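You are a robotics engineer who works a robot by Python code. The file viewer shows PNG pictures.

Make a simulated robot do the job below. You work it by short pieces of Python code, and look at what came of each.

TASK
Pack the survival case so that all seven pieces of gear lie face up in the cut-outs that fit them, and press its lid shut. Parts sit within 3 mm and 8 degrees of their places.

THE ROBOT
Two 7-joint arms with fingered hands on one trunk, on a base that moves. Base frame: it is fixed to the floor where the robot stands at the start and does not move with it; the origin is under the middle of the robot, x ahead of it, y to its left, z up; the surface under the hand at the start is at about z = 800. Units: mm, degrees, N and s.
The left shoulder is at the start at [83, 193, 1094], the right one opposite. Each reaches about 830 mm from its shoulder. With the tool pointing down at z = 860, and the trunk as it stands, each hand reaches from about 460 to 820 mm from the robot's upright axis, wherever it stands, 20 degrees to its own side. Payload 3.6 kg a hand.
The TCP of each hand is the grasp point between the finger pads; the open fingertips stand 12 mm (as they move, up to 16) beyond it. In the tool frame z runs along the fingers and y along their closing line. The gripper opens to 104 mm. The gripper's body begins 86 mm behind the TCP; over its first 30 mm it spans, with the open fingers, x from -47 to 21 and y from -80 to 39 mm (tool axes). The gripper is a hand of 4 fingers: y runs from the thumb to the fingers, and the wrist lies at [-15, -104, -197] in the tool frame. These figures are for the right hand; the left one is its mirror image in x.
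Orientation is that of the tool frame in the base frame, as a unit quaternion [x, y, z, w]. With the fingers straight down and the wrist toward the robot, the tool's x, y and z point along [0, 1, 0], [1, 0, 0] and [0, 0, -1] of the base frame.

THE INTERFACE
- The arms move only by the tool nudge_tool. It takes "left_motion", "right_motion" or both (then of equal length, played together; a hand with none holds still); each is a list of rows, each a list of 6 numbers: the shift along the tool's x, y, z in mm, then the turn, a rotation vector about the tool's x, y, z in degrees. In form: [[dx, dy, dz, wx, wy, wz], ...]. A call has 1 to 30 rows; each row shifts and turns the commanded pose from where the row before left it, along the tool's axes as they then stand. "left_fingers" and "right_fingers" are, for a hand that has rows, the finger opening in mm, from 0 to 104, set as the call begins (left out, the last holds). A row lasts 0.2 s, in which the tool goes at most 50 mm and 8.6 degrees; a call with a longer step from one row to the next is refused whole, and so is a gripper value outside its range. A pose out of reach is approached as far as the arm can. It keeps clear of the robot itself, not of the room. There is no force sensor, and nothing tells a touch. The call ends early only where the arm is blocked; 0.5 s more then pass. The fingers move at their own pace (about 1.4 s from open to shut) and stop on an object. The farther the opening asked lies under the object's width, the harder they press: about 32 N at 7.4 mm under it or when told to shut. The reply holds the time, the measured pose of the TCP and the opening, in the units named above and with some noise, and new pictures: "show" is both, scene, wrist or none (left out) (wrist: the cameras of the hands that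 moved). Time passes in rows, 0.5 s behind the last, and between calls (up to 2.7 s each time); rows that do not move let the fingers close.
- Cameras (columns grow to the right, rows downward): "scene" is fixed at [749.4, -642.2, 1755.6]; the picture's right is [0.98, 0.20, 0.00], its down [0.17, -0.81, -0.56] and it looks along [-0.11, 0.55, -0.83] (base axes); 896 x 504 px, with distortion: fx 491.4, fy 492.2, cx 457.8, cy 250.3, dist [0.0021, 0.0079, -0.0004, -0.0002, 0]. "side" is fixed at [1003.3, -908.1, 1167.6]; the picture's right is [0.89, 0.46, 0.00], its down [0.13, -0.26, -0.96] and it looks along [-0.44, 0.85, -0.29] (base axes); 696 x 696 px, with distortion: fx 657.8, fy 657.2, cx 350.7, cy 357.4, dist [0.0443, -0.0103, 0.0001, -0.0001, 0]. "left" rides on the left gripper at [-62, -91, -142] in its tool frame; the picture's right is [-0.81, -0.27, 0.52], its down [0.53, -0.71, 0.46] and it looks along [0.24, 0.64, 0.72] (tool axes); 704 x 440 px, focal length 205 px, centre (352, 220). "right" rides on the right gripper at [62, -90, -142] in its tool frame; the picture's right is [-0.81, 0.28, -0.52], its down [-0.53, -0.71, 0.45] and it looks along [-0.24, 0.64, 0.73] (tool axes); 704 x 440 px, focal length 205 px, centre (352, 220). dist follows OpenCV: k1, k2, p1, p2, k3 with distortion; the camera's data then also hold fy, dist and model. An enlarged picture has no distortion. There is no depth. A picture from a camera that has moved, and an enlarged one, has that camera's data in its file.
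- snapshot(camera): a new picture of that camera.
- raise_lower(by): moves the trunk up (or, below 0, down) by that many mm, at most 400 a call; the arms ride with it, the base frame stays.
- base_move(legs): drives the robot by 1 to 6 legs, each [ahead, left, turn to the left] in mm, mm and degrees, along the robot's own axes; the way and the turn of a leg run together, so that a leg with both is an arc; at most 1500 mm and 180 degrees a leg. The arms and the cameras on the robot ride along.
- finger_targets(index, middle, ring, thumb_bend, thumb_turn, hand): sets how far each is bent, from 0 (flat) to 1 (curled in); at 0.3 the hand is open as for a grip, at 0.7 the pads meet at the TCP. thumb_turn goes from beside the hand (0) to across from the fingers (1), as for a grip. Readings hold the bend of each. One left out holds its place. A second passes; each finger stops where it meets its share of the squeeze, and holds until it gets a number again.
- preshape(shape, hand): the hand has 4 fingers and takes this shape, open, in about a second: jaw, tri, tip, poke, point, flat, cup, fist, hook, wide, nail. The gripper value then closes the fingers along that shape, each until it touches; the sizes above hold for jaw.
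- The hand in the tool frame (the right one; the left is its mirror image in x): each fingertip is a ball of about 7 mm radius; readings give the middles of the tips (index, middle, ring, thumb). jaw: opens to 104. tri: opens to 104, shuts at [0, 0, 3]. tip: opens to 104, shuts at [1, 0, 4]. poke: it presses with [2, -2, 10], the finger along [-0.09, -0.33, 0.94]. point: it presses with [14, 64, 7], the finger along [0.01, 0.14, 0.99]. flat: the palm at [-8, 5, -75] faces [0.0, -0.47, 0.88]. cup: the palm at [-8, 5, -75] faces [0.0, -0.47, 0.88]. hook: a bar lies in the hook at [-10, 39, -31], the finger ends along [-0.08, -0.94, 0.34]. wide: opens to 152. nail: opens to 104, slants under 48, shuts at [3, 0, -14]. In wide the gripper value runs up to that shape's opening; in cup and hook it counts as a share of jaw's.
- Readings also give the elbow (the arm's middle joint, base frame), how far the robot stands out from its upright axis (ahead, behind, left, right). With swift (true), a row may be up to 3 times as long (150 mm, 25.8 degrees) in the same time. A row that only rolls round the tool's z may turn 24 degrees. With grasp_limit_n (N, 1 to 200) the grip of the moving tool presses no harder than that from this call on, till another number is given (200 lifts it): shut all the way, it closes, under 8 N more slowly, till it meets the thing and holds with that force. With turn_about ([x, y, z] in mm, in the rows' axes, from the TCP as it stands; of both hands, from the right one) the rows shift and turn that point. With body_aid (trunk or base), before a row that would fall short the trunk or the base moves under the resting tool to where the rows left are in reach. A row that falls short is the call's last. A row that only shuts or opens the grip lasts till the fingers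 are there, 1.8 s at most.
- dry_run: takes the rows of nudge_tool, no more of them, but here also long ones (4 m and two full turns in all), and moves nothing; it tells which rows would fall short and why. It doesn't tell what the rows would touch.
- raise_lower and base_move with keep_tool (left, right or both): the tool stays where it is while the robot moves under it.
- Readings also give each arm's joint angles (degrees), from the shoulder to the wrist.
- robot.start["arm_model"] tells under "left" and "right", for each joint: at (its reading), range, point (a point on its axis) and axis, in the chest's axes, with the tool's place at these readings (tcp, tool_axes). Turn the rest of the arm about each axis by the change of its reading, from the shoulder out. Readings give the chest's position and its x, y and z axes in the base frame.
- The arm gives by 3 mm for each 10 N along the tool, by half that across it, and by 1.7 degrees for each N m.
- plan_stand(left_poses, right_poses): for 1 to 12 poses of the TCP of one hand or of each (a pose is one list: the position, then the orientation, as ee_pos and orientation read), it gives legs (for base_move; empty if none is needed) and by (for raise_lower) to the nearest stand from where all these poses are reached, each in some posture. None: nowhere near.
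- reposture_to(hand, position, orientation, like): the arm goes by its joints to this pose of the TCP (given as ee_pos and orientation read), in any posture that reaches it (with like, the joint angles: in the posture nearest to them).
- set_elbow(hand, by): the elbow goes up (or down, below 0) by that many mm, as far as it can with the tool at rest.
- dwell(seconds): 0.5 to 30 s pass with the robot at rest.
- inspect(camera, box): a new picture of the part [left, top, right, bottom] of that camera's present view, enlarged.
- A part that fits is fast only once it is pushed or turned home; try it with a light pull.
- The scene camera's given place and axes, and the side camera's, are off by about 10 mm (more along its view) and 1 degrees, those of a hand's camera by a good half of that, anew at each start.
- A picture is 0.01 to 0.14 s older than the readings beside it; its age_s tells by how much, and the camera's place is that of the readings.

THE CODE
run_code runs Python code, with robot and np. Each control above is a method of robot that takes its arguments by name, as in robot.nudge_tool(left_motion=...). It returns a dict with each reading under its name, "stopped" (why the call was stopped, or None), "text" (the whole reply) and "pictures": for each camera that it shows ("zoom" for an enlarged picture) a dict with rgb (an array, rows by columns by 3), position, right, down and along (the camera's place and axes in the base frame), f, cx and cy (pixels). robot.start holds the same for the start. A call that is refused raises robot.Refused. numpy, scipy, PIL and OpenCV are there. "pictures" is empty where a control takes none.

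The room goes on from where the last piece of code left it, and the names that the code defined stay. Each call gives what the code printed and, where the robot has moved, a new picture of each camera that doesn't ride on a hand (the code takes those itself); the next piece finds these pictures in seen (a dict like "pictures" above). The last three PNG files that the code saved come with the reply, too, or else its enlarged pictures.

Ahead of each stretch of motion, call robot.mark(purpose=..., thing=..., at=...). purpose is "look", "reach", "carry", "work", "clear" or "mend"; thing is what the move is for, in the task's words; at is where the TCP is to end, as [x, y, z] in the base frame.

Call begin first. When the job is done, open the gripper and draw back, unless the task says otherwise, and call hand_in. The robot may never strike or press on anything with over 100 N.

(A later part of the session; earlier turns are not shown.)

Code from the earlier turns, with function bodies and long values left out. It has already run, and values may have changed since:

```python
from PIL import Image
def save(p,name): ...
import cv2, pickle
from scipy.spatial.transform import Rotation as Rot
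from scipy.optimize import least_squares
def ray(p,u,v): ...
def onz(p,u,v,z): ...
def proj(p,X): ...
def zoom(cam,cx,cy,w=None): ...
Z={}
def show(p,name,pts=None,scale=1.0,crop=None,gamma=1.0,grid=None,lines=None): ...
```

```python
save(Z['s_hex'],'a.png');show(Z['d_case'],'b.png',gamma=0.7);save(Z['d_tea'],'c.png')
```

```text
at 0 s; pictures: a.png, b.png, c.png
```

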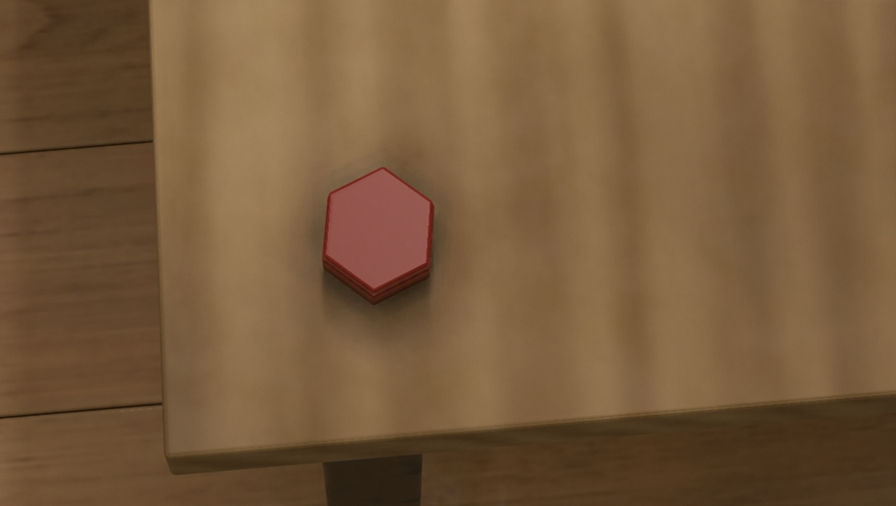

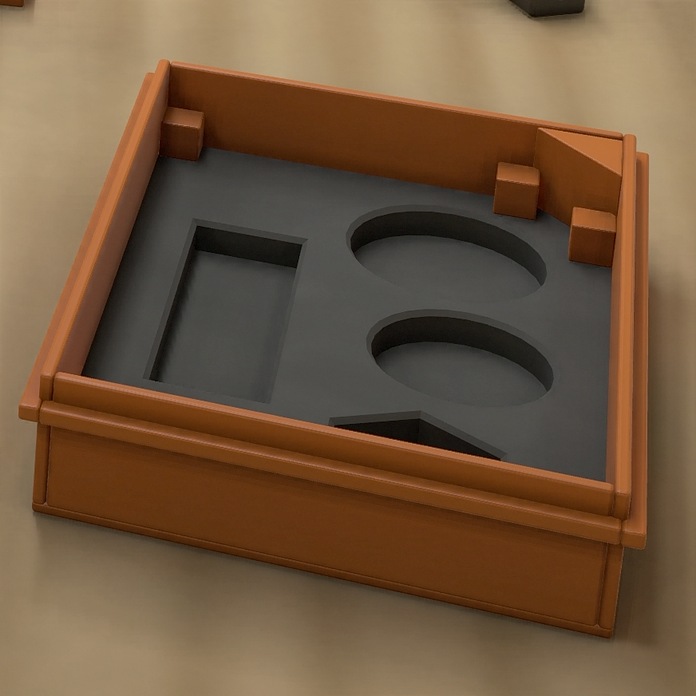

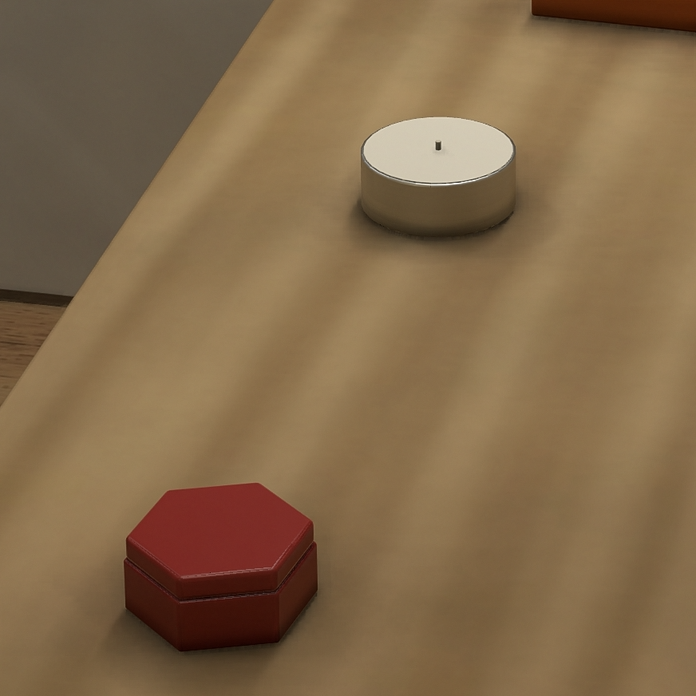

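```python
CAM={'s':'scene','d':'side','l':'left','r':'right'}
OBS=[]  # (picname, pointname,u,v,sigma)
def add(pic,sig=1.2,**kw):
    for k,(u,v) in kw.items(): OBS.append((pic,k,u,v,sig))
add('s_lid',LA=(207,108),LB=(657,99),LC=(689,380),LD=(211,390),bLD=(212,412),bLC=(686,402))
add('d_lid',LA=(132,232),LB=(659,278),LC=(635,427),LD=(43,369),bLD=(43,421),bLC=(632,481))
add('l_lid',LB=(47,233),LA=(403,348),LD=(662,125),LC=(221,73),bLA=(392,373),bLB=(50,254))
add('r_lid',LB=(267,43),LC=(464,136),LD=(373,369),LA=(103,281),bLA=(105,294),bLD=(368,378),wick=(576,427))
add('s_tray',T1=(302,186),T2=(502,179),T3=(551,210),T4=(583,458),T5=(321,468),bT4=(583,470),bT5=(322,481),Ta=(377,372),Tb=(509,367),Tc=(516,439),Td=(382,444))
add('d_tray',T1=(198,313),T2=(477,329),T3=(542,352),T4=(522,493),T5=(132,466),bT4=(520,522),bT5=(131,494),Ta=(245,419),Tb=(437,432),Tc=(430,474),Td=(228,461),spool=(590,242))
add('l_tray',T4=(412,22),T5=(612,137),T1=(315,404),T2=(196,270),T3=(203,218),bT5=(613,146),Tc=(436,64),Td=(534,123),Ta=(463,187),Tb=(372,122),btn=(90,37),spool=(31,345))
add('r_tray',T2=(82,132),T3=(189,140),T4=(569,305),Tb=(406,281),Tc=(508,324),Td=(423,395),Ta=(309,353),btn=(505,42))
add('s_comp',comp=(552,329),torch=(301,119)); add('d_comp',comp=(524,388),btn=(420,53),torch=(149,208)); add('l_comp',comp=(310,229),torch=(282,374))
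add('s_btn',btn=(574,268),spool=(206,54),screw=(535,154)); add('d_far',btn=(550,413),torch=(279,568),screw=(514,356))
add('s_tea',wick=(443,248)); add('d_tea',wick=(438,150))
add('s_far',spool=(476,384),wh=(148,436),M1=(652,82)); add('l_wh',spool=(342,54),wh=(528,254)); add('d_tray',wh=(136,242)); add('d_far',M1=(364,133))
add('s_hex',2.0,H1=(383,167),H2=(434,203),H3=(431,265),H4=(374,293),H5=(323,257),H6=(329,193))
add('d_tea',2.0,H1=(259,483),H2=(313,521),H3=(277,573),H4=(179,579),H5=(126,537),H6=(167,490))
add('s_case',K1=(527,40),K2=(583,43),K3=(585,95)); add('d_case',K1=(538,128),K2=(623,140),K3=(621,176))
COR={c:np.zeros(6) for c in 'sdlr'}
def corr(p,x):
    R=np.stack([p['right'],p['down'],p['along']],1).astype(float)
    U,_,Vt=np.linalg.svd(R); R=U@Vt
    R2=R@Rot.from_rotvec(np.radians(x[3:6])).as_matrix()
    q=dict(p); q['position']=np.array(p['position'])+R@x[:3]; q['right'],q['down'],q['along']=R2.T
    return q
def tri(obs):
    A=np.zeros((3,3));b=np.zeros(3)
    for p,u,v in obs:
        o,d=ray(p,u,v); M=np.eye(3)-np.outer(d,d); A+=M;b+=M@o
    return np.linalg.solve(A,b)
POSE={k:k[0]+'0' for k in Z if k[0] in 'lr'}   # hand pictures that share one arm pose
KNOWN={}
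def BA(verbose=True):
    global PT,COR,ZT,PN
    names=sorted({o[1] for o in OBS}); 
    names=[n for n in names if len({(o[0][0],POSE.get(o[0])) for o in OBS if o[1]==n})>1 or n in KNOWN]
    ob=[o for o in OBS if o[1] in names]
    poses=sorted({POSE[o[0]] for o in ob if o[0] in POSE})
    X0=np.array([KNOWN[n][0] if n in KNOWN else tri([(corr(Z[o[0]],COR[o[0][0]]),o[2],o[3]) for o in ob if o[1]==n]) for n in names])
    ix={n:i for i,n in enumerate(names)}
    pics=sorted({o[0] for o in ob})
    grp={k:(np.array([ix[o[1]] for o in ob if o[0]==k]),np.array([o[2:4] for o in ob if o[0]==k],float),np.array([o[4] for o in ob if o[0]==k])) for k in pics}
    G=[[n for n in names if n[0]=='L' and len(n)==2],[n for n in names if n[0]=='T' and len(n)==2],[n for n in names if n[0]=='b' and n[1] in 'LTK'],[n for n in names if n[0]=='H' and len(n)==2],[n for n in names if n[0]=='K' and len(n)==2],[n for n in names if n[0]=='F' and len(n)==2]]
    np_=len(poses)
    def f(x,ret=False):
        C=dict(zip('sdlr',x[:24].reshape(4,6))); N=dict(zip(poses,x[24:24+6*np_].reshape(-1,6))); X=x[24+6*np_:].reshape(-1,3)
        res=[];det={}
        for k in pics:
            c=C[k[0]]+(N[POSE[k]] if k in POSE else 0)
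            i,uv,s=grp[k]; e=(proj(corr(Z[k],c),X[i])-uv); det[k]=e; res.append((e/s[:,None]).ravel())
        for c in 'sd': res.append(C[c]/np.array([6,6,10,.6,.6,.6]))
        for c in 'lr': res.append(C[c]/np.array([3.5,3.5,5,.4,.4,.4]))
        for k in poses: res.append(N[k]/np.array([.5,.5,.5,.1,.1,.1]))
        for g in G:
            if len(g)>1:
                z=X[[ix[n] for n in g],2]; res.append((z-z.mean())/0.15)
        for n in names:
            if n[0]=='b' and n[1:] in ix: res.append((X[ix[n],:2]-X[ix[n[1:]],:2])/0.3)
            if n in KNOWN: res.append((X[ix[n]]-KNOWN[n][0])/KNOWN[n][1])
        if ret: return C,X,det,N
        return np.concatenate(res)
    x0=np.concatenate([np.concatenate([COR[c] for c in 'sdlr']),np.zeros(6*np_),X0.ravel()])
    s=least_squares(f,x0,loss='soft_l1',f_scale=2.0)
    COR,X,det,PN=f(s.x,True); PT=dict(zip(names,X))
    cov=np.linalg.inv(s.jac.T@s.jac); sd=np.sqrt(np.diag(cov))[24+6*np_:].reshape(-1,3)
    ZT=np.mean([PT[n][2] for n in G[2]])
    print('cost',round(s.cost,1),'n',len(s.fun),'table z',round(ZT,1))
    for c in COR: print(c,np.round(COR[c],2))
    if verbose:
        for k in pics: print(k,np.round(np.abs(det[k]).max(),1),end='; ')
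        print()
        for k in PN: print(k,np.round(PN[k],2))
        for n in names: print(n,np.round(PT[n],1),np.round(sd[ix[n]],1))
np.set_printoptions(suppress=True,linewidth=160)
BA()
def C(k):
    c=COR[k[0]]+(PN.get(POSE.get(k),0) if k in POSE else 0)
    return corr(Z[k],c)
```

```text
cost 32.9 n 287 table z 808.0
s [-2.35  3.35 -6.27  0.46 -0.08  0.52]
d [ 0.33 -5.15  2.75  0.3  -0.2   0.33]
l [ 1.28  1.1   5.7   0.14 -0.24  0.35]
r [ 0.4  -1.22 -2.06  0.13 -0.05 -0.63]
d_case 0.8; d_comp 0.2; d_far 0.5; d_lid 1.0; d_tea 1.0; d_tray 3.2; l_comp 0.5; l_lid 1.5; l_tray 1.1; l_wh 0.3; r_lid 1.5; r_tray 1.3; s_btn 0.6; s_case 1.5; s_comp 0.3; s_far 0.7; s_hex 1.1; s_lid 1.0; s_tea 0.1; s_tray 1.5; 
l0 [ 0.03  0.02  0.05  0.01 -0.01  0.02]
r0 [ 0.01 -0.02 -0.02  0.01 -0.   -0.03]
H1 [ 699.5 -415.6  823.7] [3.  3.4 3.8]
H2 [ 716.2 -422.9  823.7] [3.1 3.4 3.8]
H3 [ 718.8 -441.   823.6] [3.1 3.5 3.8]
H4 [ 703.6 -451.7  823.7] [3.  3.5 3.8]
H5 [ 686.8 -444.3  823.7] [3.  3.5 3.8]
H6 [ 684.7 -426.2  823.7] [3.  3.4 3.8]
K1 [ 948.8 -197.2  840.2] [4.  3.  3.7]
K2 [ 968.6 -194.7  840.2] [4.1 3.  3.7]
K3 [ 970.  -215.5  840.3] [4.1 3.1 3.7]
LA [602.8 -32.5 824.7] [2.9 2.5 3.7]
LB [770.6   4.6 824.6] [3.4 2.7 3.7]
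LC [ 796.6 -114.5  824.6] [3.4 2.7 3.7]
LD [ 629.1 -151.2  824.6] [2.8 2.5 3.7]
M1 [729.9 582.2 820.7] [4.4 5.8 4. ]
T1 [580.1 240.4 816. ] [3.3 3.4 3.8]
T2 [665.8 260.6 816.1] [3.5 3.6 3.8]
T3 [689.7 246.8 816. ] [3.5 3.5 3.8]
T4 [722.5 112.7 816. ] [3.4 2.9 3.8]
T5 [617.8  87.2 816. ] [3.1 2.8 3.8]
Ta [631.5 142.  816. ] [3.2 3.  3.8]
Tb [685.2 155.  816. ] [3.3 3.1 3.8]
Tc [694.2 117.4 816. ] [3.3 2.9 3.8]
Td [640.1 104.7 816. ] [3.2 2.8 3.8]
bLA [602.9 -32.5 808. ] [2.9 2.5 3.8]
bLC [ 796.8 -114.5  808. ] [3.4 2.7 3.8]
bLD [ 629.2 -151.3  808. ] [2.9 2.5 3.8]
bT4 [722.6 112.7 808. ] [3.4 2.9 3.8]
bT5 [617.9  87.1 807.9] [3.1 2.8 3.8]
btn [848.5 256.1 820.2] [4.1 3.7 3.8]
comp [913.4 -14.8 827.3] [4.  2.9 3.8]
screw [827.  326.2 815.6] [4.1 4.2 3.9]
spool [674.9 353.5 823.2] [3.7 4.  3.8]
torch [812.5  63.7 828.5] [3.6 2.9 3.7]
wh [536.  296.7 820.1] [3.4 3.7 3.9]
wick [ 659.2 -264.   821.9] [2.9 2.8 3.8]
at 0 s; pictures: none, as the robot has not moved
```

```python
def P(k,pts,z): 
    p=C(k); return np.array([onz(p,u,v,z) for u,v in pts])
def dims(X): return np.round(np.linalg.norm(np.roll(X,-1,0)-X,axis=1),1)
def rect_view(k,center,z,half=(90,90),res=5,yaw=0,gamma=1.0):
    p=C(k) if isinstance(k,str) else k
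    w=int(2*half[0]*res);h=int(2*half[1]*res)
    a,b=np.meshgrid((np.arange(w)+.5)/res-half[0],half[1]-(np.arange(h)+.5)/res)
    c,s=np.cos(np.radians(yaw)),np.sin(np.radians(yaw))
    X=np.stack([center[0]+c*a-s*b,center[1]+s*a+c*b,np.full_like(a,z)],-1).reshape(-1,3)
    uv=proj(p,X).reshape(h,w,2).astype(np.float32)
    im=cv2.remap(p['rgb'],uv[...,0],uv[...,1],cv2.INTER_CUBIC)
    if gamma!=1: im=(255*(im/255.)**gamma).astype(np.uint8)
    return im
add('s_case',F1=(318,141),F2=(390,147),F3=(396,353),F4=(320,348),F5=(482,338),F6=(433,359),F7=(535,372))
add('d_case',F1=(193,218),F2=(308,239),F4=(143,379),F5=(421,410),F6=(330,416),F7=(507,453))
BA(False)
for n in PT:
    if n[0]=='F': print(n,PT[n].round(1))
zf=PT['F1'][2]
print('case rect',dims(P('s_case',[(318,141),(390,147),(396,353),(320,348)],zf)))
print('firesteel',dims(P('s_far',[(167,263),(305,210),(329,237),(192,289)],ZT+12)))
print('torch',dims(P('s_comp',[(230,101),(394,92),(404,147),(236,155)],ZT+19)))
print('matches',dims(P('s_far',[(652,82),(758,84),(762,129),(654,128)],ZT+14)))
print('tray rect',dims(np.array([PT[n] for n in ['Ta','Tb','Tc','Td']])))
print('lid',dims(np.array([PT[n] for n in ['LA','LB','LC','LD']])))
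print('tray',dims(np.array([PT[n] for n in ['T1','T2','T3','T4','T5']])))
print('hex',dims(np.array([PT['H%d'%i] for i in range(1,7)])))
def dia(k,a,b,z): X=P(k,[a,b],z); return np.linalg.norm(X[0]-X[1]).round(1)
print('tea',dia('s_tea',(388,248),(498,248),822),'spool',dia('s_far',(427,384),(525,384),823),'btn',dia('s_btn',(540,268),(609,268),820),'comp',dia('s_comp',(479,329),(624,329),827))
print('big',dia('s_case',(413,140),(536,145),zf),'small',dia('s_case',(442,265),(552,270),zf),'traycirc',dia('s_tray',(440,250),(516,250),816))
def tipsW(r,h):
    R=Rot.from_quat(r[h+'_orientation']).as_matrix(); return np.array(r[h+'_ee_pos'])+np.array(r[h+'_fingertips'])@R.T
def ball(p,X,r=7):
    t=np.linspace(0,2*np.pi,40); o=p['position']; d=(X-o)/np.linalg.norm(X-o); a=np.cross(d,p['right']);a/=np.linalg.norm(a); b=np.cross(d,a)
    return proj(p,X+r*(np.outer(np.cos(t),a)+np.outer(np.sin(t),b)))
ims=[]
for k,h in [('s_rh','right'),('d_rh','right'),('s_lh','left'),('d_lh','left')]:
    p=C(k); ims.append(show(p,None,lines=[ball(p,X) for X in tipsW(robot.start,h)]))
Image.fromarray(np.vstack([ims[0],ims[2]])).save('a.png');Image.fromarray(np.hstack([ims[1],ims[3]])).save('b.png')
Image.fromarray(rect_view('s_case',(930,-280),zf,(90,110),5,gamma=0.6)).save('c.png')
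```

```text
cost 33.6 n 317 table z 808.0
s [-2.37  3.53 -6.14  0.47 -0.08  0.52]
d [ 0.36 -5.14  2.77  0.31 -0.21  0.33]
l [ 1.26  1.11  5.66  0.14 -0.24  0.35]
r [ 0.4  -1.23 -2.1   0.13 -0.05 -0.63]
F1 [ 876.  -243.9  819.7]
F2 [ 903.2 -241.2  819.6]
F4 [ 882.8 -322.8  819.6]
F5 [ 940.2 -307.8  819.7]
F6 [ 922.9 -319.1  819.6]
F7 [ 959.2 -316.7  819.7]
case rect [27.1 78.6 27.3 79.2]
firesteel [74.9 22.  73.6 21.4]
torch [64.9 26.7 65.5 26.1]
matches [51.8 33.9 52.1 34.7]
tray rect [55.2 38.6 55.5 38.2]
lid [171.9 121.9 171.5 121.6]
tray [ 88.1  27.6 138.1 107.8 157.8]
hex [18.3 18.3 18.6 18.3 18.3 18.2]
tea 37.3 spool 44.1 btn 29.7 comp 53.8
big 46.3 small 40.2 traycirc 32.8
at 0 s; pictures: a.png, b.png, c.png
```

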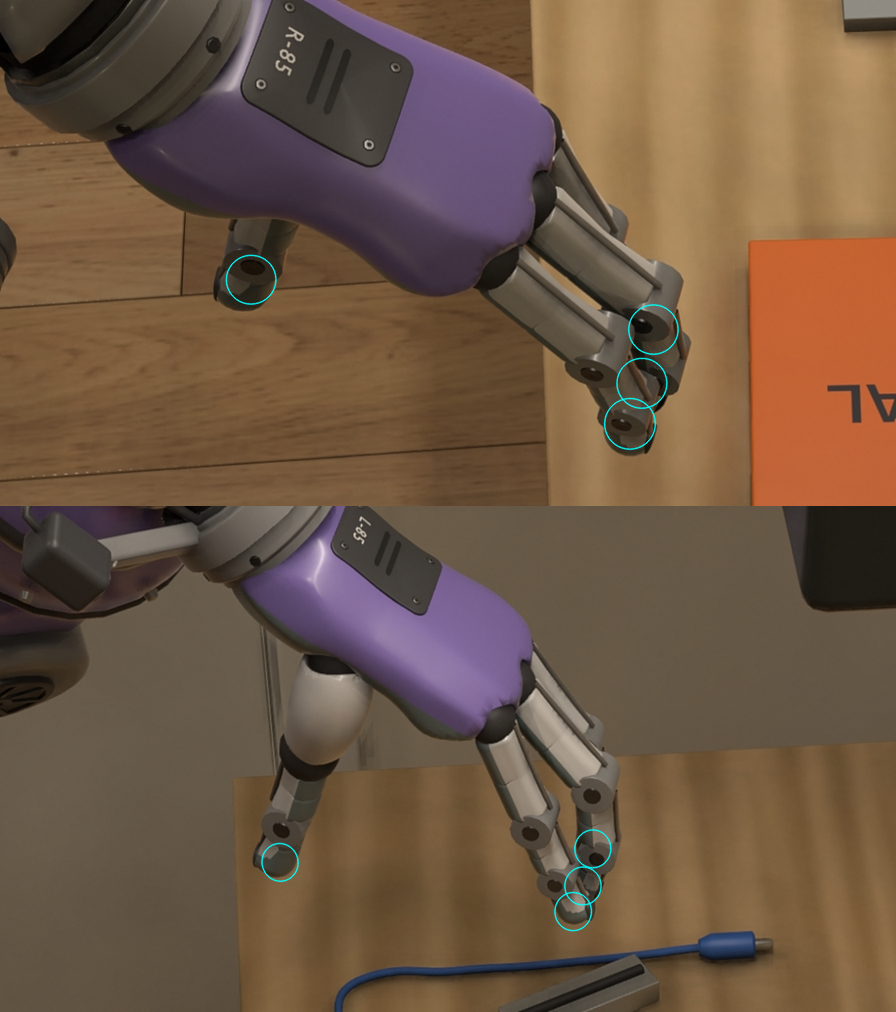

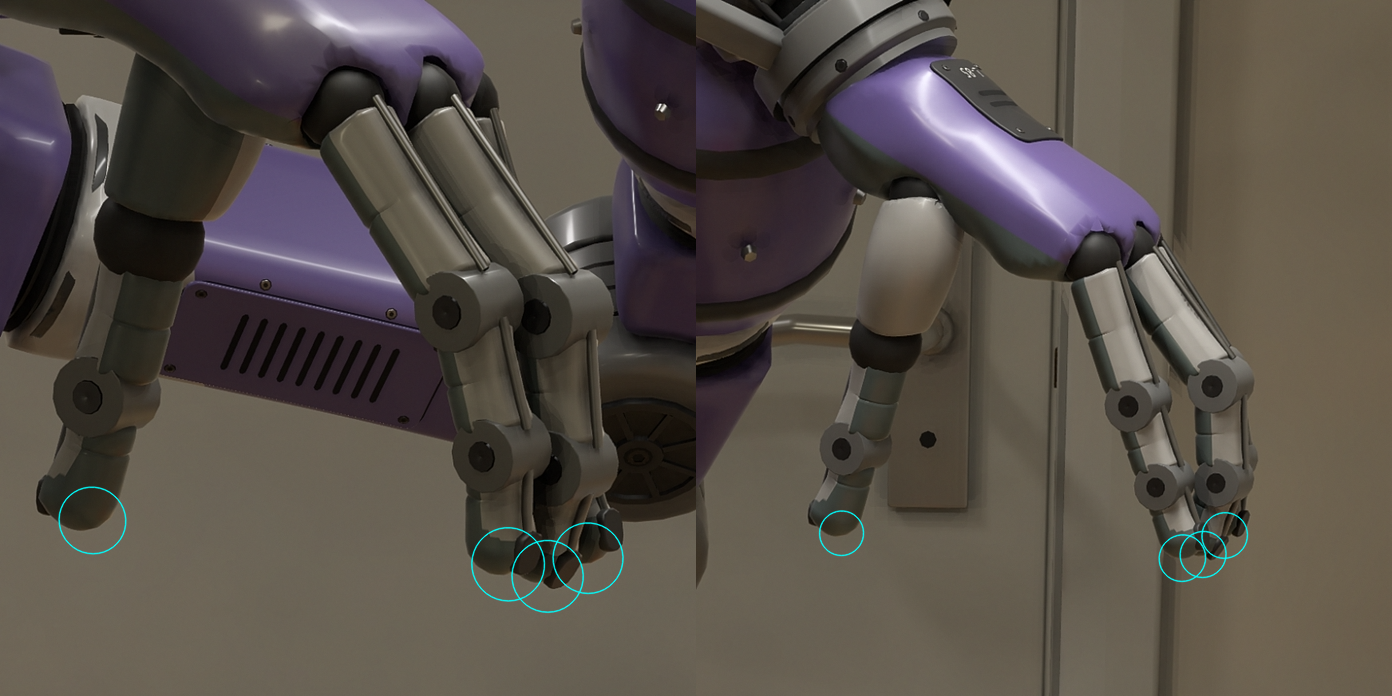

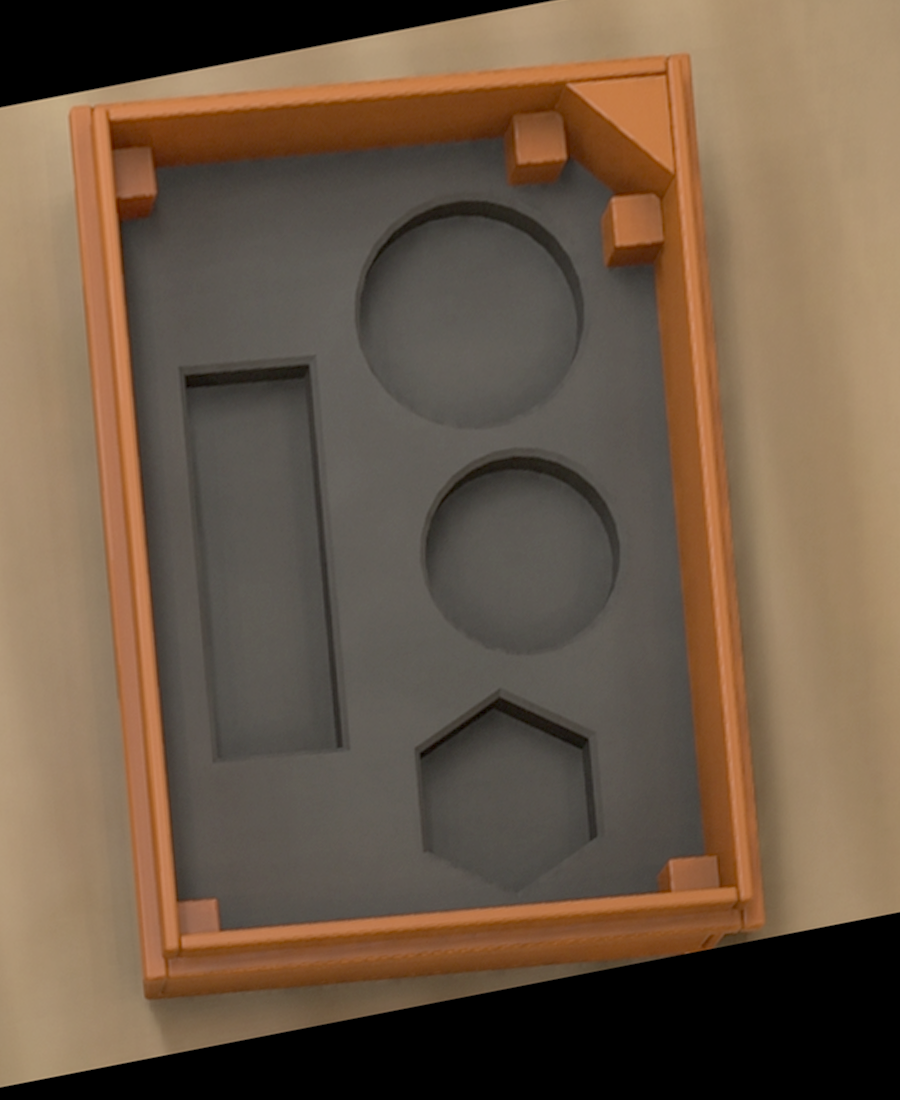

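```python
tr=tipsW(robot.start,'right'); tl=tipsW(robot.start,'left')
KNOWN['thR']=(tr[3],1.2); KNOWN['thL']=(tl[3],1.2); KNOWN['rgR']=(tr[2],1.2); KNOWN['ixL']=(tl[0],1.2)
add('d_rh',3.0,thR=(88,497),rgR=(502,540)); add('d_lh',3.0,thL=(838-696,514),ixL=(1177-696,536))
add('s_rh',3.0,thR=(246,284),rgR=(628,430)); add('s_lh',3.0,thL=(278,862-506),ixL=(574,911-506))
add('s_tray',G1=(398,294),G2=(480,293),G3=(481,307),G4=(398,309))
add('l_tray',2.0,G3=(342,160),G2=(328,171),G1=(384,218),G4=(398,203))
add('d_tray',2.0,G4=(289,365),G3=(411,371))
BA()
zt=PT['T1'][2]
tyaw=np.degrees(np.arctan2(*(PT['T4']-PT['T5'])[[1,0]])); tc=(PT['T1']+PT['T4'])/2; print(tyaw,tc)
Image.fromarray(np.hstack([rect_view('s_tray',tc,zt,(65,90),5,tyaw),rect_view('l_tray',tc,zt,(65,90),5,tyaw)])).save('a.png')
Image.fromarray(np.hstack([rect_view('s_far',(560,370),ZT+12,(80,120),4),rect_view('l_wh',(560,370),ZT+12,(80,120),4)])).save('b.png')
E=P('s_hex',[(150,10),(168,457),(890,393)],ZT); print(E, P('s_lh',[(233,777-506),(890,742-506)],ZT))
```

```text
cost 42.4 n 365 table z 800.9
s [-1.4   1.87 -4.56  0.41 -0.12  0.55]
d [ 1.48 -0.7   3.35  0.28 -0.21  0.33]
l [-0.94  8.06  9.56  0.12 -0.23  0.36]
r [-5.75 -0.47 -0.74  0.08 -0.09 -0.65]
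d_case 0.8; d_comp 0.2; d_far 0.4; d_lh 2.3; d_lid 0.9; d_rh 2.0; d_tea 1.0; d_tray 3.1; l_comp 0.5; l_lid 1.5; l_tray 2.6; l_wh 0.5; r_lid 1.5; r_tray 1.4; s_btn 0.6; s_case 1.6; s_comp 0.3; s_far 0.6; s_hex 1.2; s_lh 1.9; s_lid 1.1; s_rh 2.6; s_tea 0.2; s_tray 1.5; 
l0 [-0.02  0.11  0.07  0.01 -0.01  0.02]
r0 [-0.09 -0.01 -0.01  0.   -0.01 -0.03]
F1 [ 876.6 -240.   812.8] [1.7 1.4 1.4]
F2 [ 904.  -237.4  812.7] [1.7 1.5 1.4]
F4 [ 883.5 -319.5  812.7] [1.8 1.5 1.4]
F5 [ 941.2 -304.4  812.8] [1.9 1.6 1.4]
F6 [ 923.9 -315.7  812.7] [1.9 1.6 1.4]
F7 [ 960.4 -313.3  812.8] [2.  1.6 1.4]
G1 [632.6 183.3 819.2] [1.1 1.7 1.7]
G2 [667.  190.8 819.2] [1.1 1.7 1.6]
G3 [668.8 183.2 819.2] [1.1 1.7 1.4]
G4 [634.3 175.  819.1] [1.  1.6 1.4]
H1 [ 698.9 -412.7  816.7] [1.4 1.7 1.4]
H2 [ 715.8 -420.1  816.7] [1.5 1.7 1.4]
H3 [ 718.4 -438.3  816.7] [1.5 1.7 1.4]
H4 [ 703.1 -449.   816.7] [1.5 1.7 1.4]
H5 [ 686.2 -441.6  816.7] [1.4 1.7 1.4]
H6 [ 684.1 -423.3  816.7] [1.4 1.7 1.4]
K1 [ 949.8 -193.1  833.4] [1.9 1.5 1.4]
K2 [ 969.7 -190.5  833.5] [1.9 1.5 1.4]
K3 [ 971.2 -211.4  833.5] [1.9 1.6 1.4]
LA [601.7 -27.3 817.6] [0.9 1.1 1.3]
LB [770.5  10.  817.6] [1.2 1.3 1.3]
LC [ 796.7 -109.8  817.6] [1.3 1.2 1.3]
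LD [ 628.2 -146.7  817.6] [1.  1.1 1.3]
M1 [729.6 590.6 813.5] [1.7 3.4 1.7]
T1 [578.8 247.3 808.9] [1.1 1.7 1.3]
T2 [665.1 267.6 809. ] [1.1 1.8 1.3]
T3 [689.1 253.7 808.9] [1.1 1.8 1.3]
T4 [722.1 118.7 808.9] [1.1 1.4 1.3]
T5 [616.8  93.1 808.9] [0.9 1.3 1.3]
Ta [630.6 148.3 808.9] [1.  1.4 1.3]
Tb [684.6 161.3 808.9] [1.  1.5 1.3]
Tc [693.7 123.5 808.9] [1.1 1.4 1.3]
Td [639.2 110.8 808.9] [1.  1.4 1.3]
bLA [601.8 -27.3 800.9] [0.9 1.1 1.3]
bLC [ 796.8 -109.8  800.9] [1.3 1.2 1.3]
bLD [ 628.2 -146.8  800.9] [1.  1.1 1.3]
bT4 [722.2 118.7 800.8] [1.1 1.5 1.3]
bT5 [616.9  93.  800.8] [0.9 1.3 1.3]
btn [848.9 262.9 813. ] [1.4 2.  1.4]
comp [914.2  -9.5 820.3] [1.6 1.5 1.4]
ixL [ 586.9  245.3 1018.5] [0.9 1.1 0.9]
rgR [ 618.3 -248.7 1051.7] [0.9 1.  0.8]
screw [827.3 333.2 808.5] [1.5 2.5 1.6]
spool [674.3 361.  816.1] [1.2 2.1 1.4]
thL [ 469.8  251.7 1019.1] [0.9 1.1 0.9]
thR [ 500.  -220.7 1049.2] [0.9 1.  0.8]
torch [812.7  69.5 821.5] [1.3 1.5 1.3]
wh [534.5 304.  812.9] [1.2 1.9 1.4]
wick [ 658.4 -260.1  814.9] [1.1 1.3 1.3]
13.657269807231511 [650.47860238 182.98890167 808.90940603]
[[ 614.86812764 -374.83247021  800.86016723]
 [ 651.2135297  -502.70280984  800.86016723]
 [ 859.74788934 -443.99597609  800.86016723]] [[348.52784514 577.39689096 800.86016723]
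 [677.18328165 667.91090532 800.86016723]]
at 0 s; pictures: a.png, b.png
```

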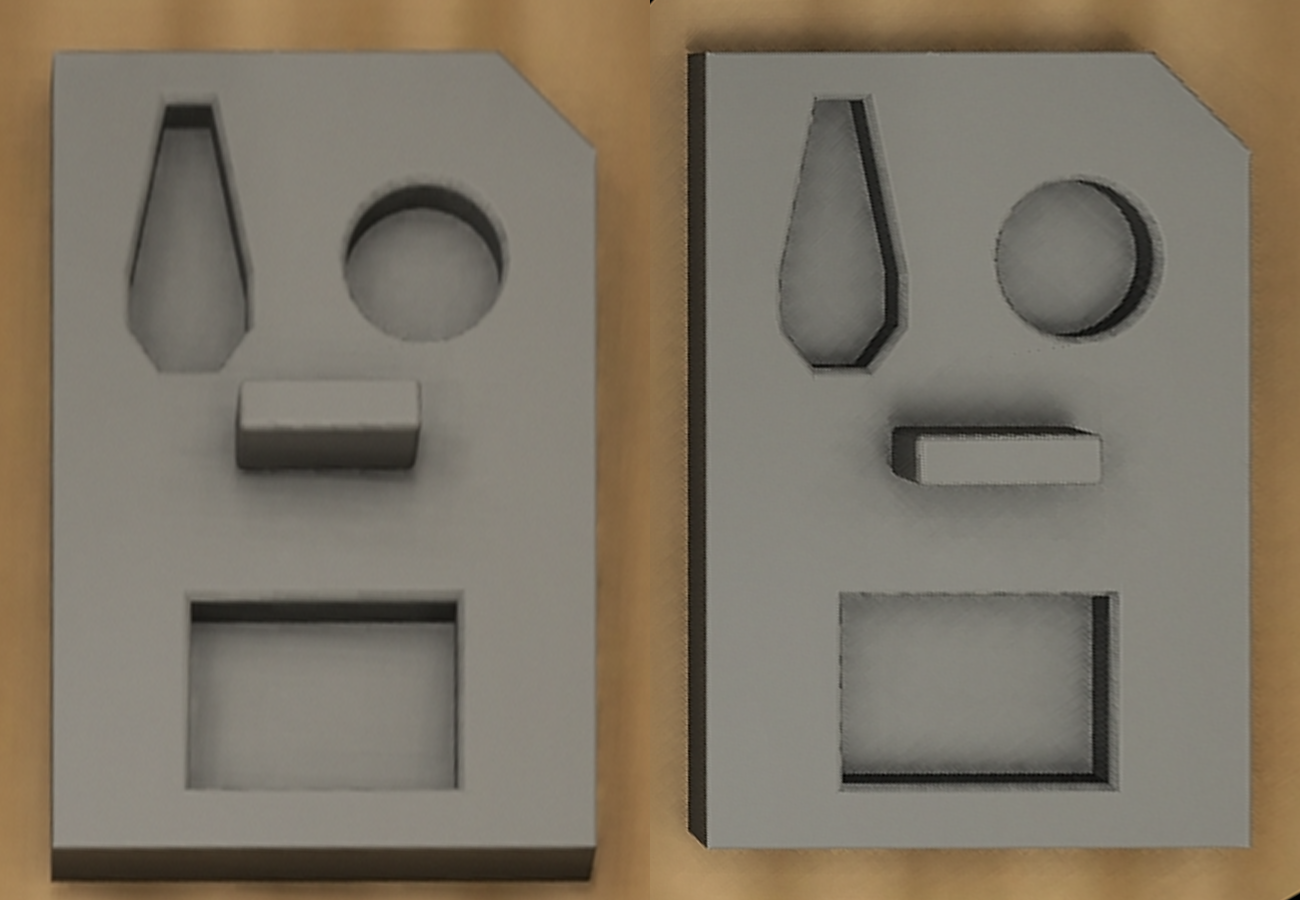

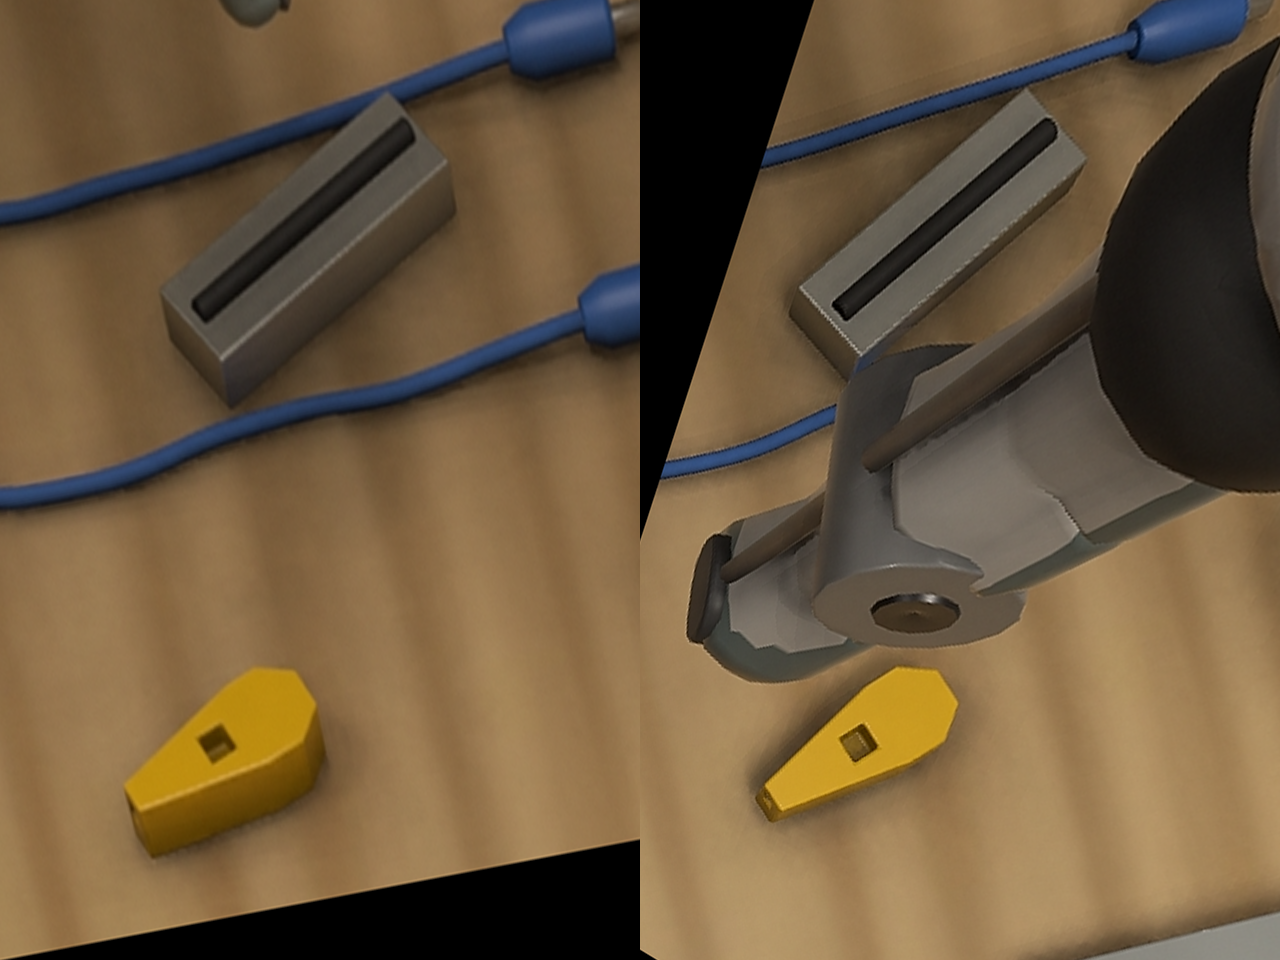

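```python
AM=robot.start['arm_model']
def fk(h,q,chest=None,full=False):
    m=AM[h]; R=np.eye(3); t=np.zeros(3); pts=[];axs=[]
    for i in range(7):
        a=np.array(m['axis'][i]); a=a/np.linalg.norm(a); p=np.array(m['point'][i])
        pts.append(R@p+t); axs.append(R@a)
        Ri=Rot.from_rotvec(a*np.radians(q[i]-m['at'][i])).as_matrix()
        t=t+R@(p-Ri@p); R=R@Ri
    tcp=R@np.array(m['tcp'])+t; Rt=R@np.array(m['tool_axes']).T
    cp,cR=chest
    if full: return cp+cR@tcp,cR@Rt,np.array(pts)@cR.T+cp,np.array(axs)@cR.T
    return cp+cR@tcp,cR@Rt
def chest_of(r): return np.array(r['chest position']),np.array(r['chest axes']).T
ch0=chest_of(robot.start)
for h in ['left','right']:
    p,R,pts,axs=fk(h,robot.start[h+'_joint angles'],ch0,True); print(p.round(1),R.round(2).tolist()); print(pts.round(0))
def Rdown(yaw,pitch=0,roll=0):
    R0=np.array([[0,1,0],[1,0,0],[0,0,-1.]]).T
    return Rot.from_euler('z',yaw,degrees=True).as_matrix()@R0@Rot.from_euler('xy',[pitch,roll],degrees=True).as_matrix()
def ik(h,p,R,chest,q0,margin=3,iters=60):
    rg=np.array(AM[h]['range'],float); lo=rg[:,0]+margin; hi=rg[:,1]-margin
    q=np.clip(np.array(q0,float),lo,hi)
    for it in range(iters):
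        pp,RR,pts,axs=fk(h,q,chest,True)
        e=np.concatenate([p-pp,200*Rot.from_matrix(R@RR.T).as_rotvec()])
        if np.linalg.norm(e)<0.3: break
        J=np.concatenate([np.cross(axs,pp-pts),200*axs],1).T
        act=np.ones(7,bool)
        for _ in range(3):
            Ja=J*act; dq=Ja.T@np.linalg.solve(Ja@Ja.T+100*np.eye(6),e); dq=np.degrees(dq)
            bad=((q<=lo+1e-6)&(dq<0))|((q>=hi-1e-6)&(dq>0))
            if not (bad&act).any(): break
            act&=~bad
        dq*=min(1,15/max(np.abs(dq).max(),1e-9)); q=np.clip(q+dq,lo,hi)
    return q,np.linalg.norm(e)
def chest_at(x,y,hd,dz=0,ch=None):
    cp,cR=ch0; Rz=Rot.from_euler('z',hd,degrees=True).as_matrix()
    return Rz@(cp+np.array([3.1,1.1,dz]))+np.array([x,y,0]),Rz@cR
def yawrange(h,p,chest,y0=0):
    out=[]
    q00,e=ik(h,np.array(p,float),Rdown(y0),chest,robot.start[h+'_joint angles'])
    for s in (-1,1):
        q=q00; ok=[]
        for y in range(0,181,15):
            q,e=ik(h,np.array(p,float),Rdown(y0+s*y),chest,q,iters=25)
            if e<1.5: ok.append(y0+s*y)
        out+=ok
    return sorted(set(out))
ch=chest_at(0,0,0)
for y in [-500,-300,-100,100,300]:
    for x in [400,500,600,700,800]:
        o=yawrange('right',[x,y,820],ch); print((x,y),(o[0],o[-1],len(o)) if o else None,end='  ')
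    print()
```

```text
[ 528.1  250.9 1020.9] [[0.0, 1.0, -0.0], [1.0, -0.0, -0.0], [-0.0, -0.0, -1.0]]
[[  82.  124. 1093.]
 [  82.  192. 1093.]
 [ 138.  260. 1061.]
 [ 289.  410. 1006.]
 [ 349.  374. 1073.]
 [ 424.  266. 1218.]
 [ 457.  266. 1174.]]
[ 558.2 -221.3 1050.3] [[-0.0, 1.0, 0.0], [1.0, 0.0, 0.0], [0.0, 0.0, -1.0]]
[[  82. -125. 1093.]
 [  82. -193. 1093.]
 [ 143. -263. 1082.]
 [ 304. -413. 1074.]
 [ 368. -368. 1130.]
 [ 454. -236. 1247.]
 [ 487. -236. 1204.]]
(400, -500) (-180, 105, 19)  (500, -500) (-180, 90, 17)  (600, -500) (-120, -15, 8)  (700, -500) (-60, -30, 3)  (800, -500) None  
(400, -300) (-180, 90, 16)  (500, -300) (-180, 15, 14)  (600, -300) (-150, 15, 12)  (700, -300) (-75, 0, 6)  (800, -300) None  
(400, -100) (-180, 60, 13)  (500, -100) (-180, 45, 16)  (600, -100) (-120, 30, 11)  (700, -100) (-60, 30, 7)  (800, -100) None  
(400, 100) (-180, 105, 19)  (500, 100) (-75, 60, 10)  (600, 100) (-45, 45, 7)  (700, 100) (-15, 30, 4)  (800, 100) None  
(400, 300) (45, 75, 3)  (500, 300) (45, 60, 2)  (600, 300) None  (700, 300) None  (800, 300) None
at 0 s; pictures: none, as the robot has not moved
```

```python
add('s_case',2.0,Pa=(501,51),Pb=(528,53),Pc=(551,98),Pd=(578,101))
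add('d_case',2.0,Pa=(501,162),Pb=(541,168),Pc=(573,207),Pd=(616,213))
BA(False)
for n in ['Pa','Pb','Pc','Pd']: print(n,PT[n].round(1))
zf=PT['F1'][2]
cyaw=np.degrees(np.arctan2(*(PT['F1']-PT['F4'])[[1,0]]))-90; print(cyaw)
cc=np.array([922.,-273.])
def gridim(im,res,half,step=10):
    im=im.copy()
    for a in np.arange(-(half[0]//step)*step,half[0],step):
        x=int(round((a+half[0])*res-0.5)); im[:8 if a%50 else 20,x]=(0,255,0); im[-8:,x]=(0,255,0)
    for b in np.arange(-(half[1]//step)*step+step,half[1],step):
        y=int(round((half[1]-b)*res-0.5)); im[y,:8 if b%50 else 20]=(0,255,0); im[y,-8:]=(0,255,0)
    return im
Z['s_case2']=zoom('scene',587,383,190)
Image.fromarray(np.hstack([rect_view('s_case2',cc,834.5,(70,95),5,cyaw,0.6),rect_view('d_case',cc,834.5,(70,95),5,cyaw,0.6)])).save('a.png')
Image.fromarray(np.hstack([rect_view('s_case',cc,zf,(70,95),5,cyaw,0.5),rect_view('d_case',cc,zf,(70,95),5,cyaw,0.5)])).save('b.png')
```

```text
cost 42.7 n 381 table z 800.9
s [-1.4   1.9  -4.52  0.41 -0.12  0.55]
d [ 1.48 -0.71  3.35  0.28 -0.21  0.33]
l [-0.95  8.07  9.56  0.12 -0.23  0.36]
r [-5.76 -0.47 -0.75  0.08 -0.09 -0.65]
Pa [ 942.3 -194.1  822.5]
Pb [ 951.9 -193.3  822.8]
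Pc [ 961.3 -210.   822.2]
Pd [ 971.  -209.6  822.9]
4.95853628762805
at 0 s; pictures: a.png, b.png
```

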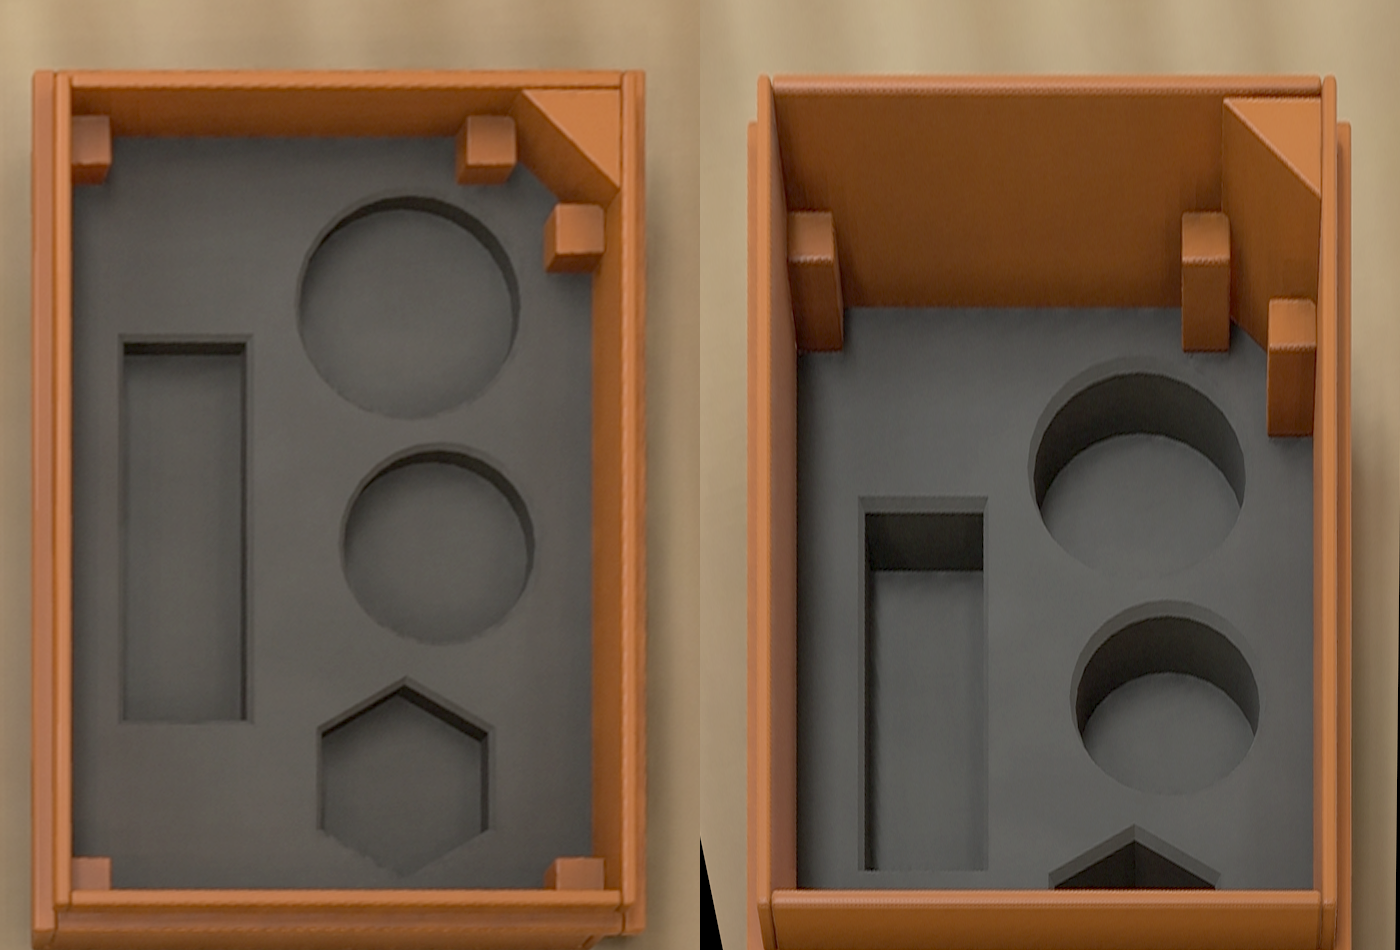

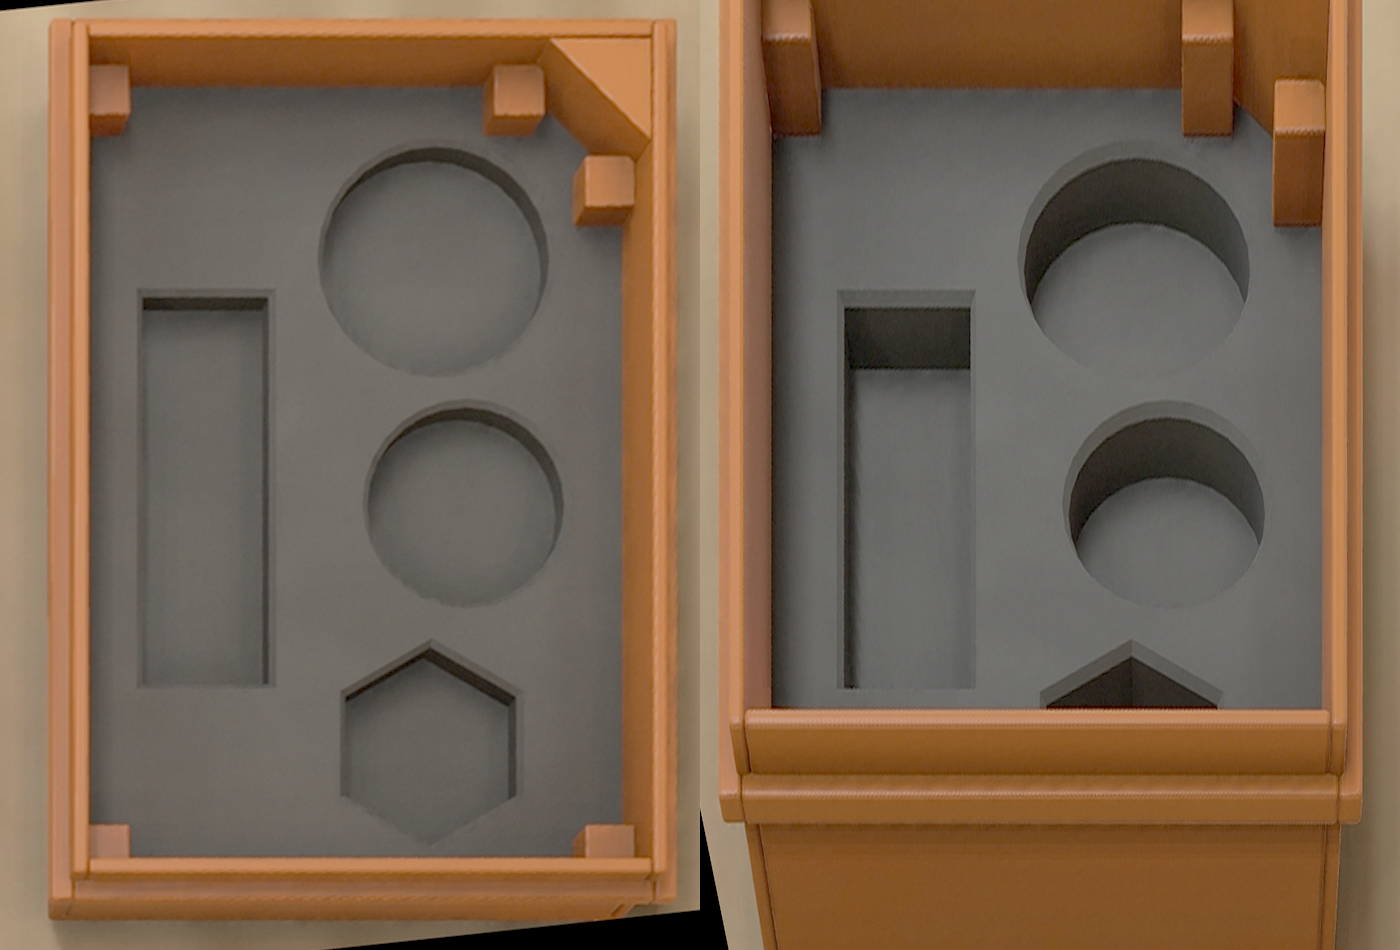

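```python
I0=(np.zeros(3),np.eye(3))
for h in ['left','right']:
    p,R,pts,axs=fk(h,np.zeros(7),I0,True); print(h,p.round(1),R.round(3).tolist()); print(np.hstack([pts.round(1),axs.round(3)]))
import time
t=time.time()
d=robot.plan_stand(right_poses=[[701,-431,820]+list(Rot.from_matrix(Rdown(6)).as_quat()),[945,-322,822]+list(Rot.from_matrix(Rdown(5)).as_quat()),[658,-260,820]+list(Rot.from_matrix(Rdown(-40)).as_quat())]); print(d['text'])
```

```text
left [ -15.4  177.6 -820.4] [[0.0, 0.799, -0.602], [1.0, -0.0, 0.0], [-0.0, -0.602, -0.799]]
[[  20.   124.6    0.     0.    -1.     0. ]
 [  20.   192.6    0.     1.     0.    -0. ]
 [  20.   192.6  -93.6    0.     0.     1. ]
 [  49.1  192.6 -312.    -0.    -1.     0. ]
 [  20.   192.6 -404.2    0.     0.     1. ]
 [  20.   192.6 -600.     0.    -1.     0. ]
 [  20.   192.6 -655.1    0.     0.     1. ]]
right [ -15.4 -177.9 -820.4] [[-0.0, 0.799, -0.602], [1.0, -0.0, -0.0], [-0.0, -0.602, -0.799]]
[[  20.  -124.6    0.     0.    -1.     0. ]
 [  20.  -192.6    0.    -1.     0.     0. ]
 [  20.  -192.6  -93.7   -0.    -0.    -1. ]
 [  49.1 -192.6 -312.     0.    -1.     0. ]
 [  19.9 -192.7 -404.1   -0.    -0.    -1. ]
 [  19.9 -192.7 -600.    -0.    -1.     0. ]
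 [  19.9 -192.8 -655.    -0.    -0.    -1. ]]
legs: [[300.0, -150.0, 0.0]]
by: 0.0
at 0 s; pictures: scene, side
```

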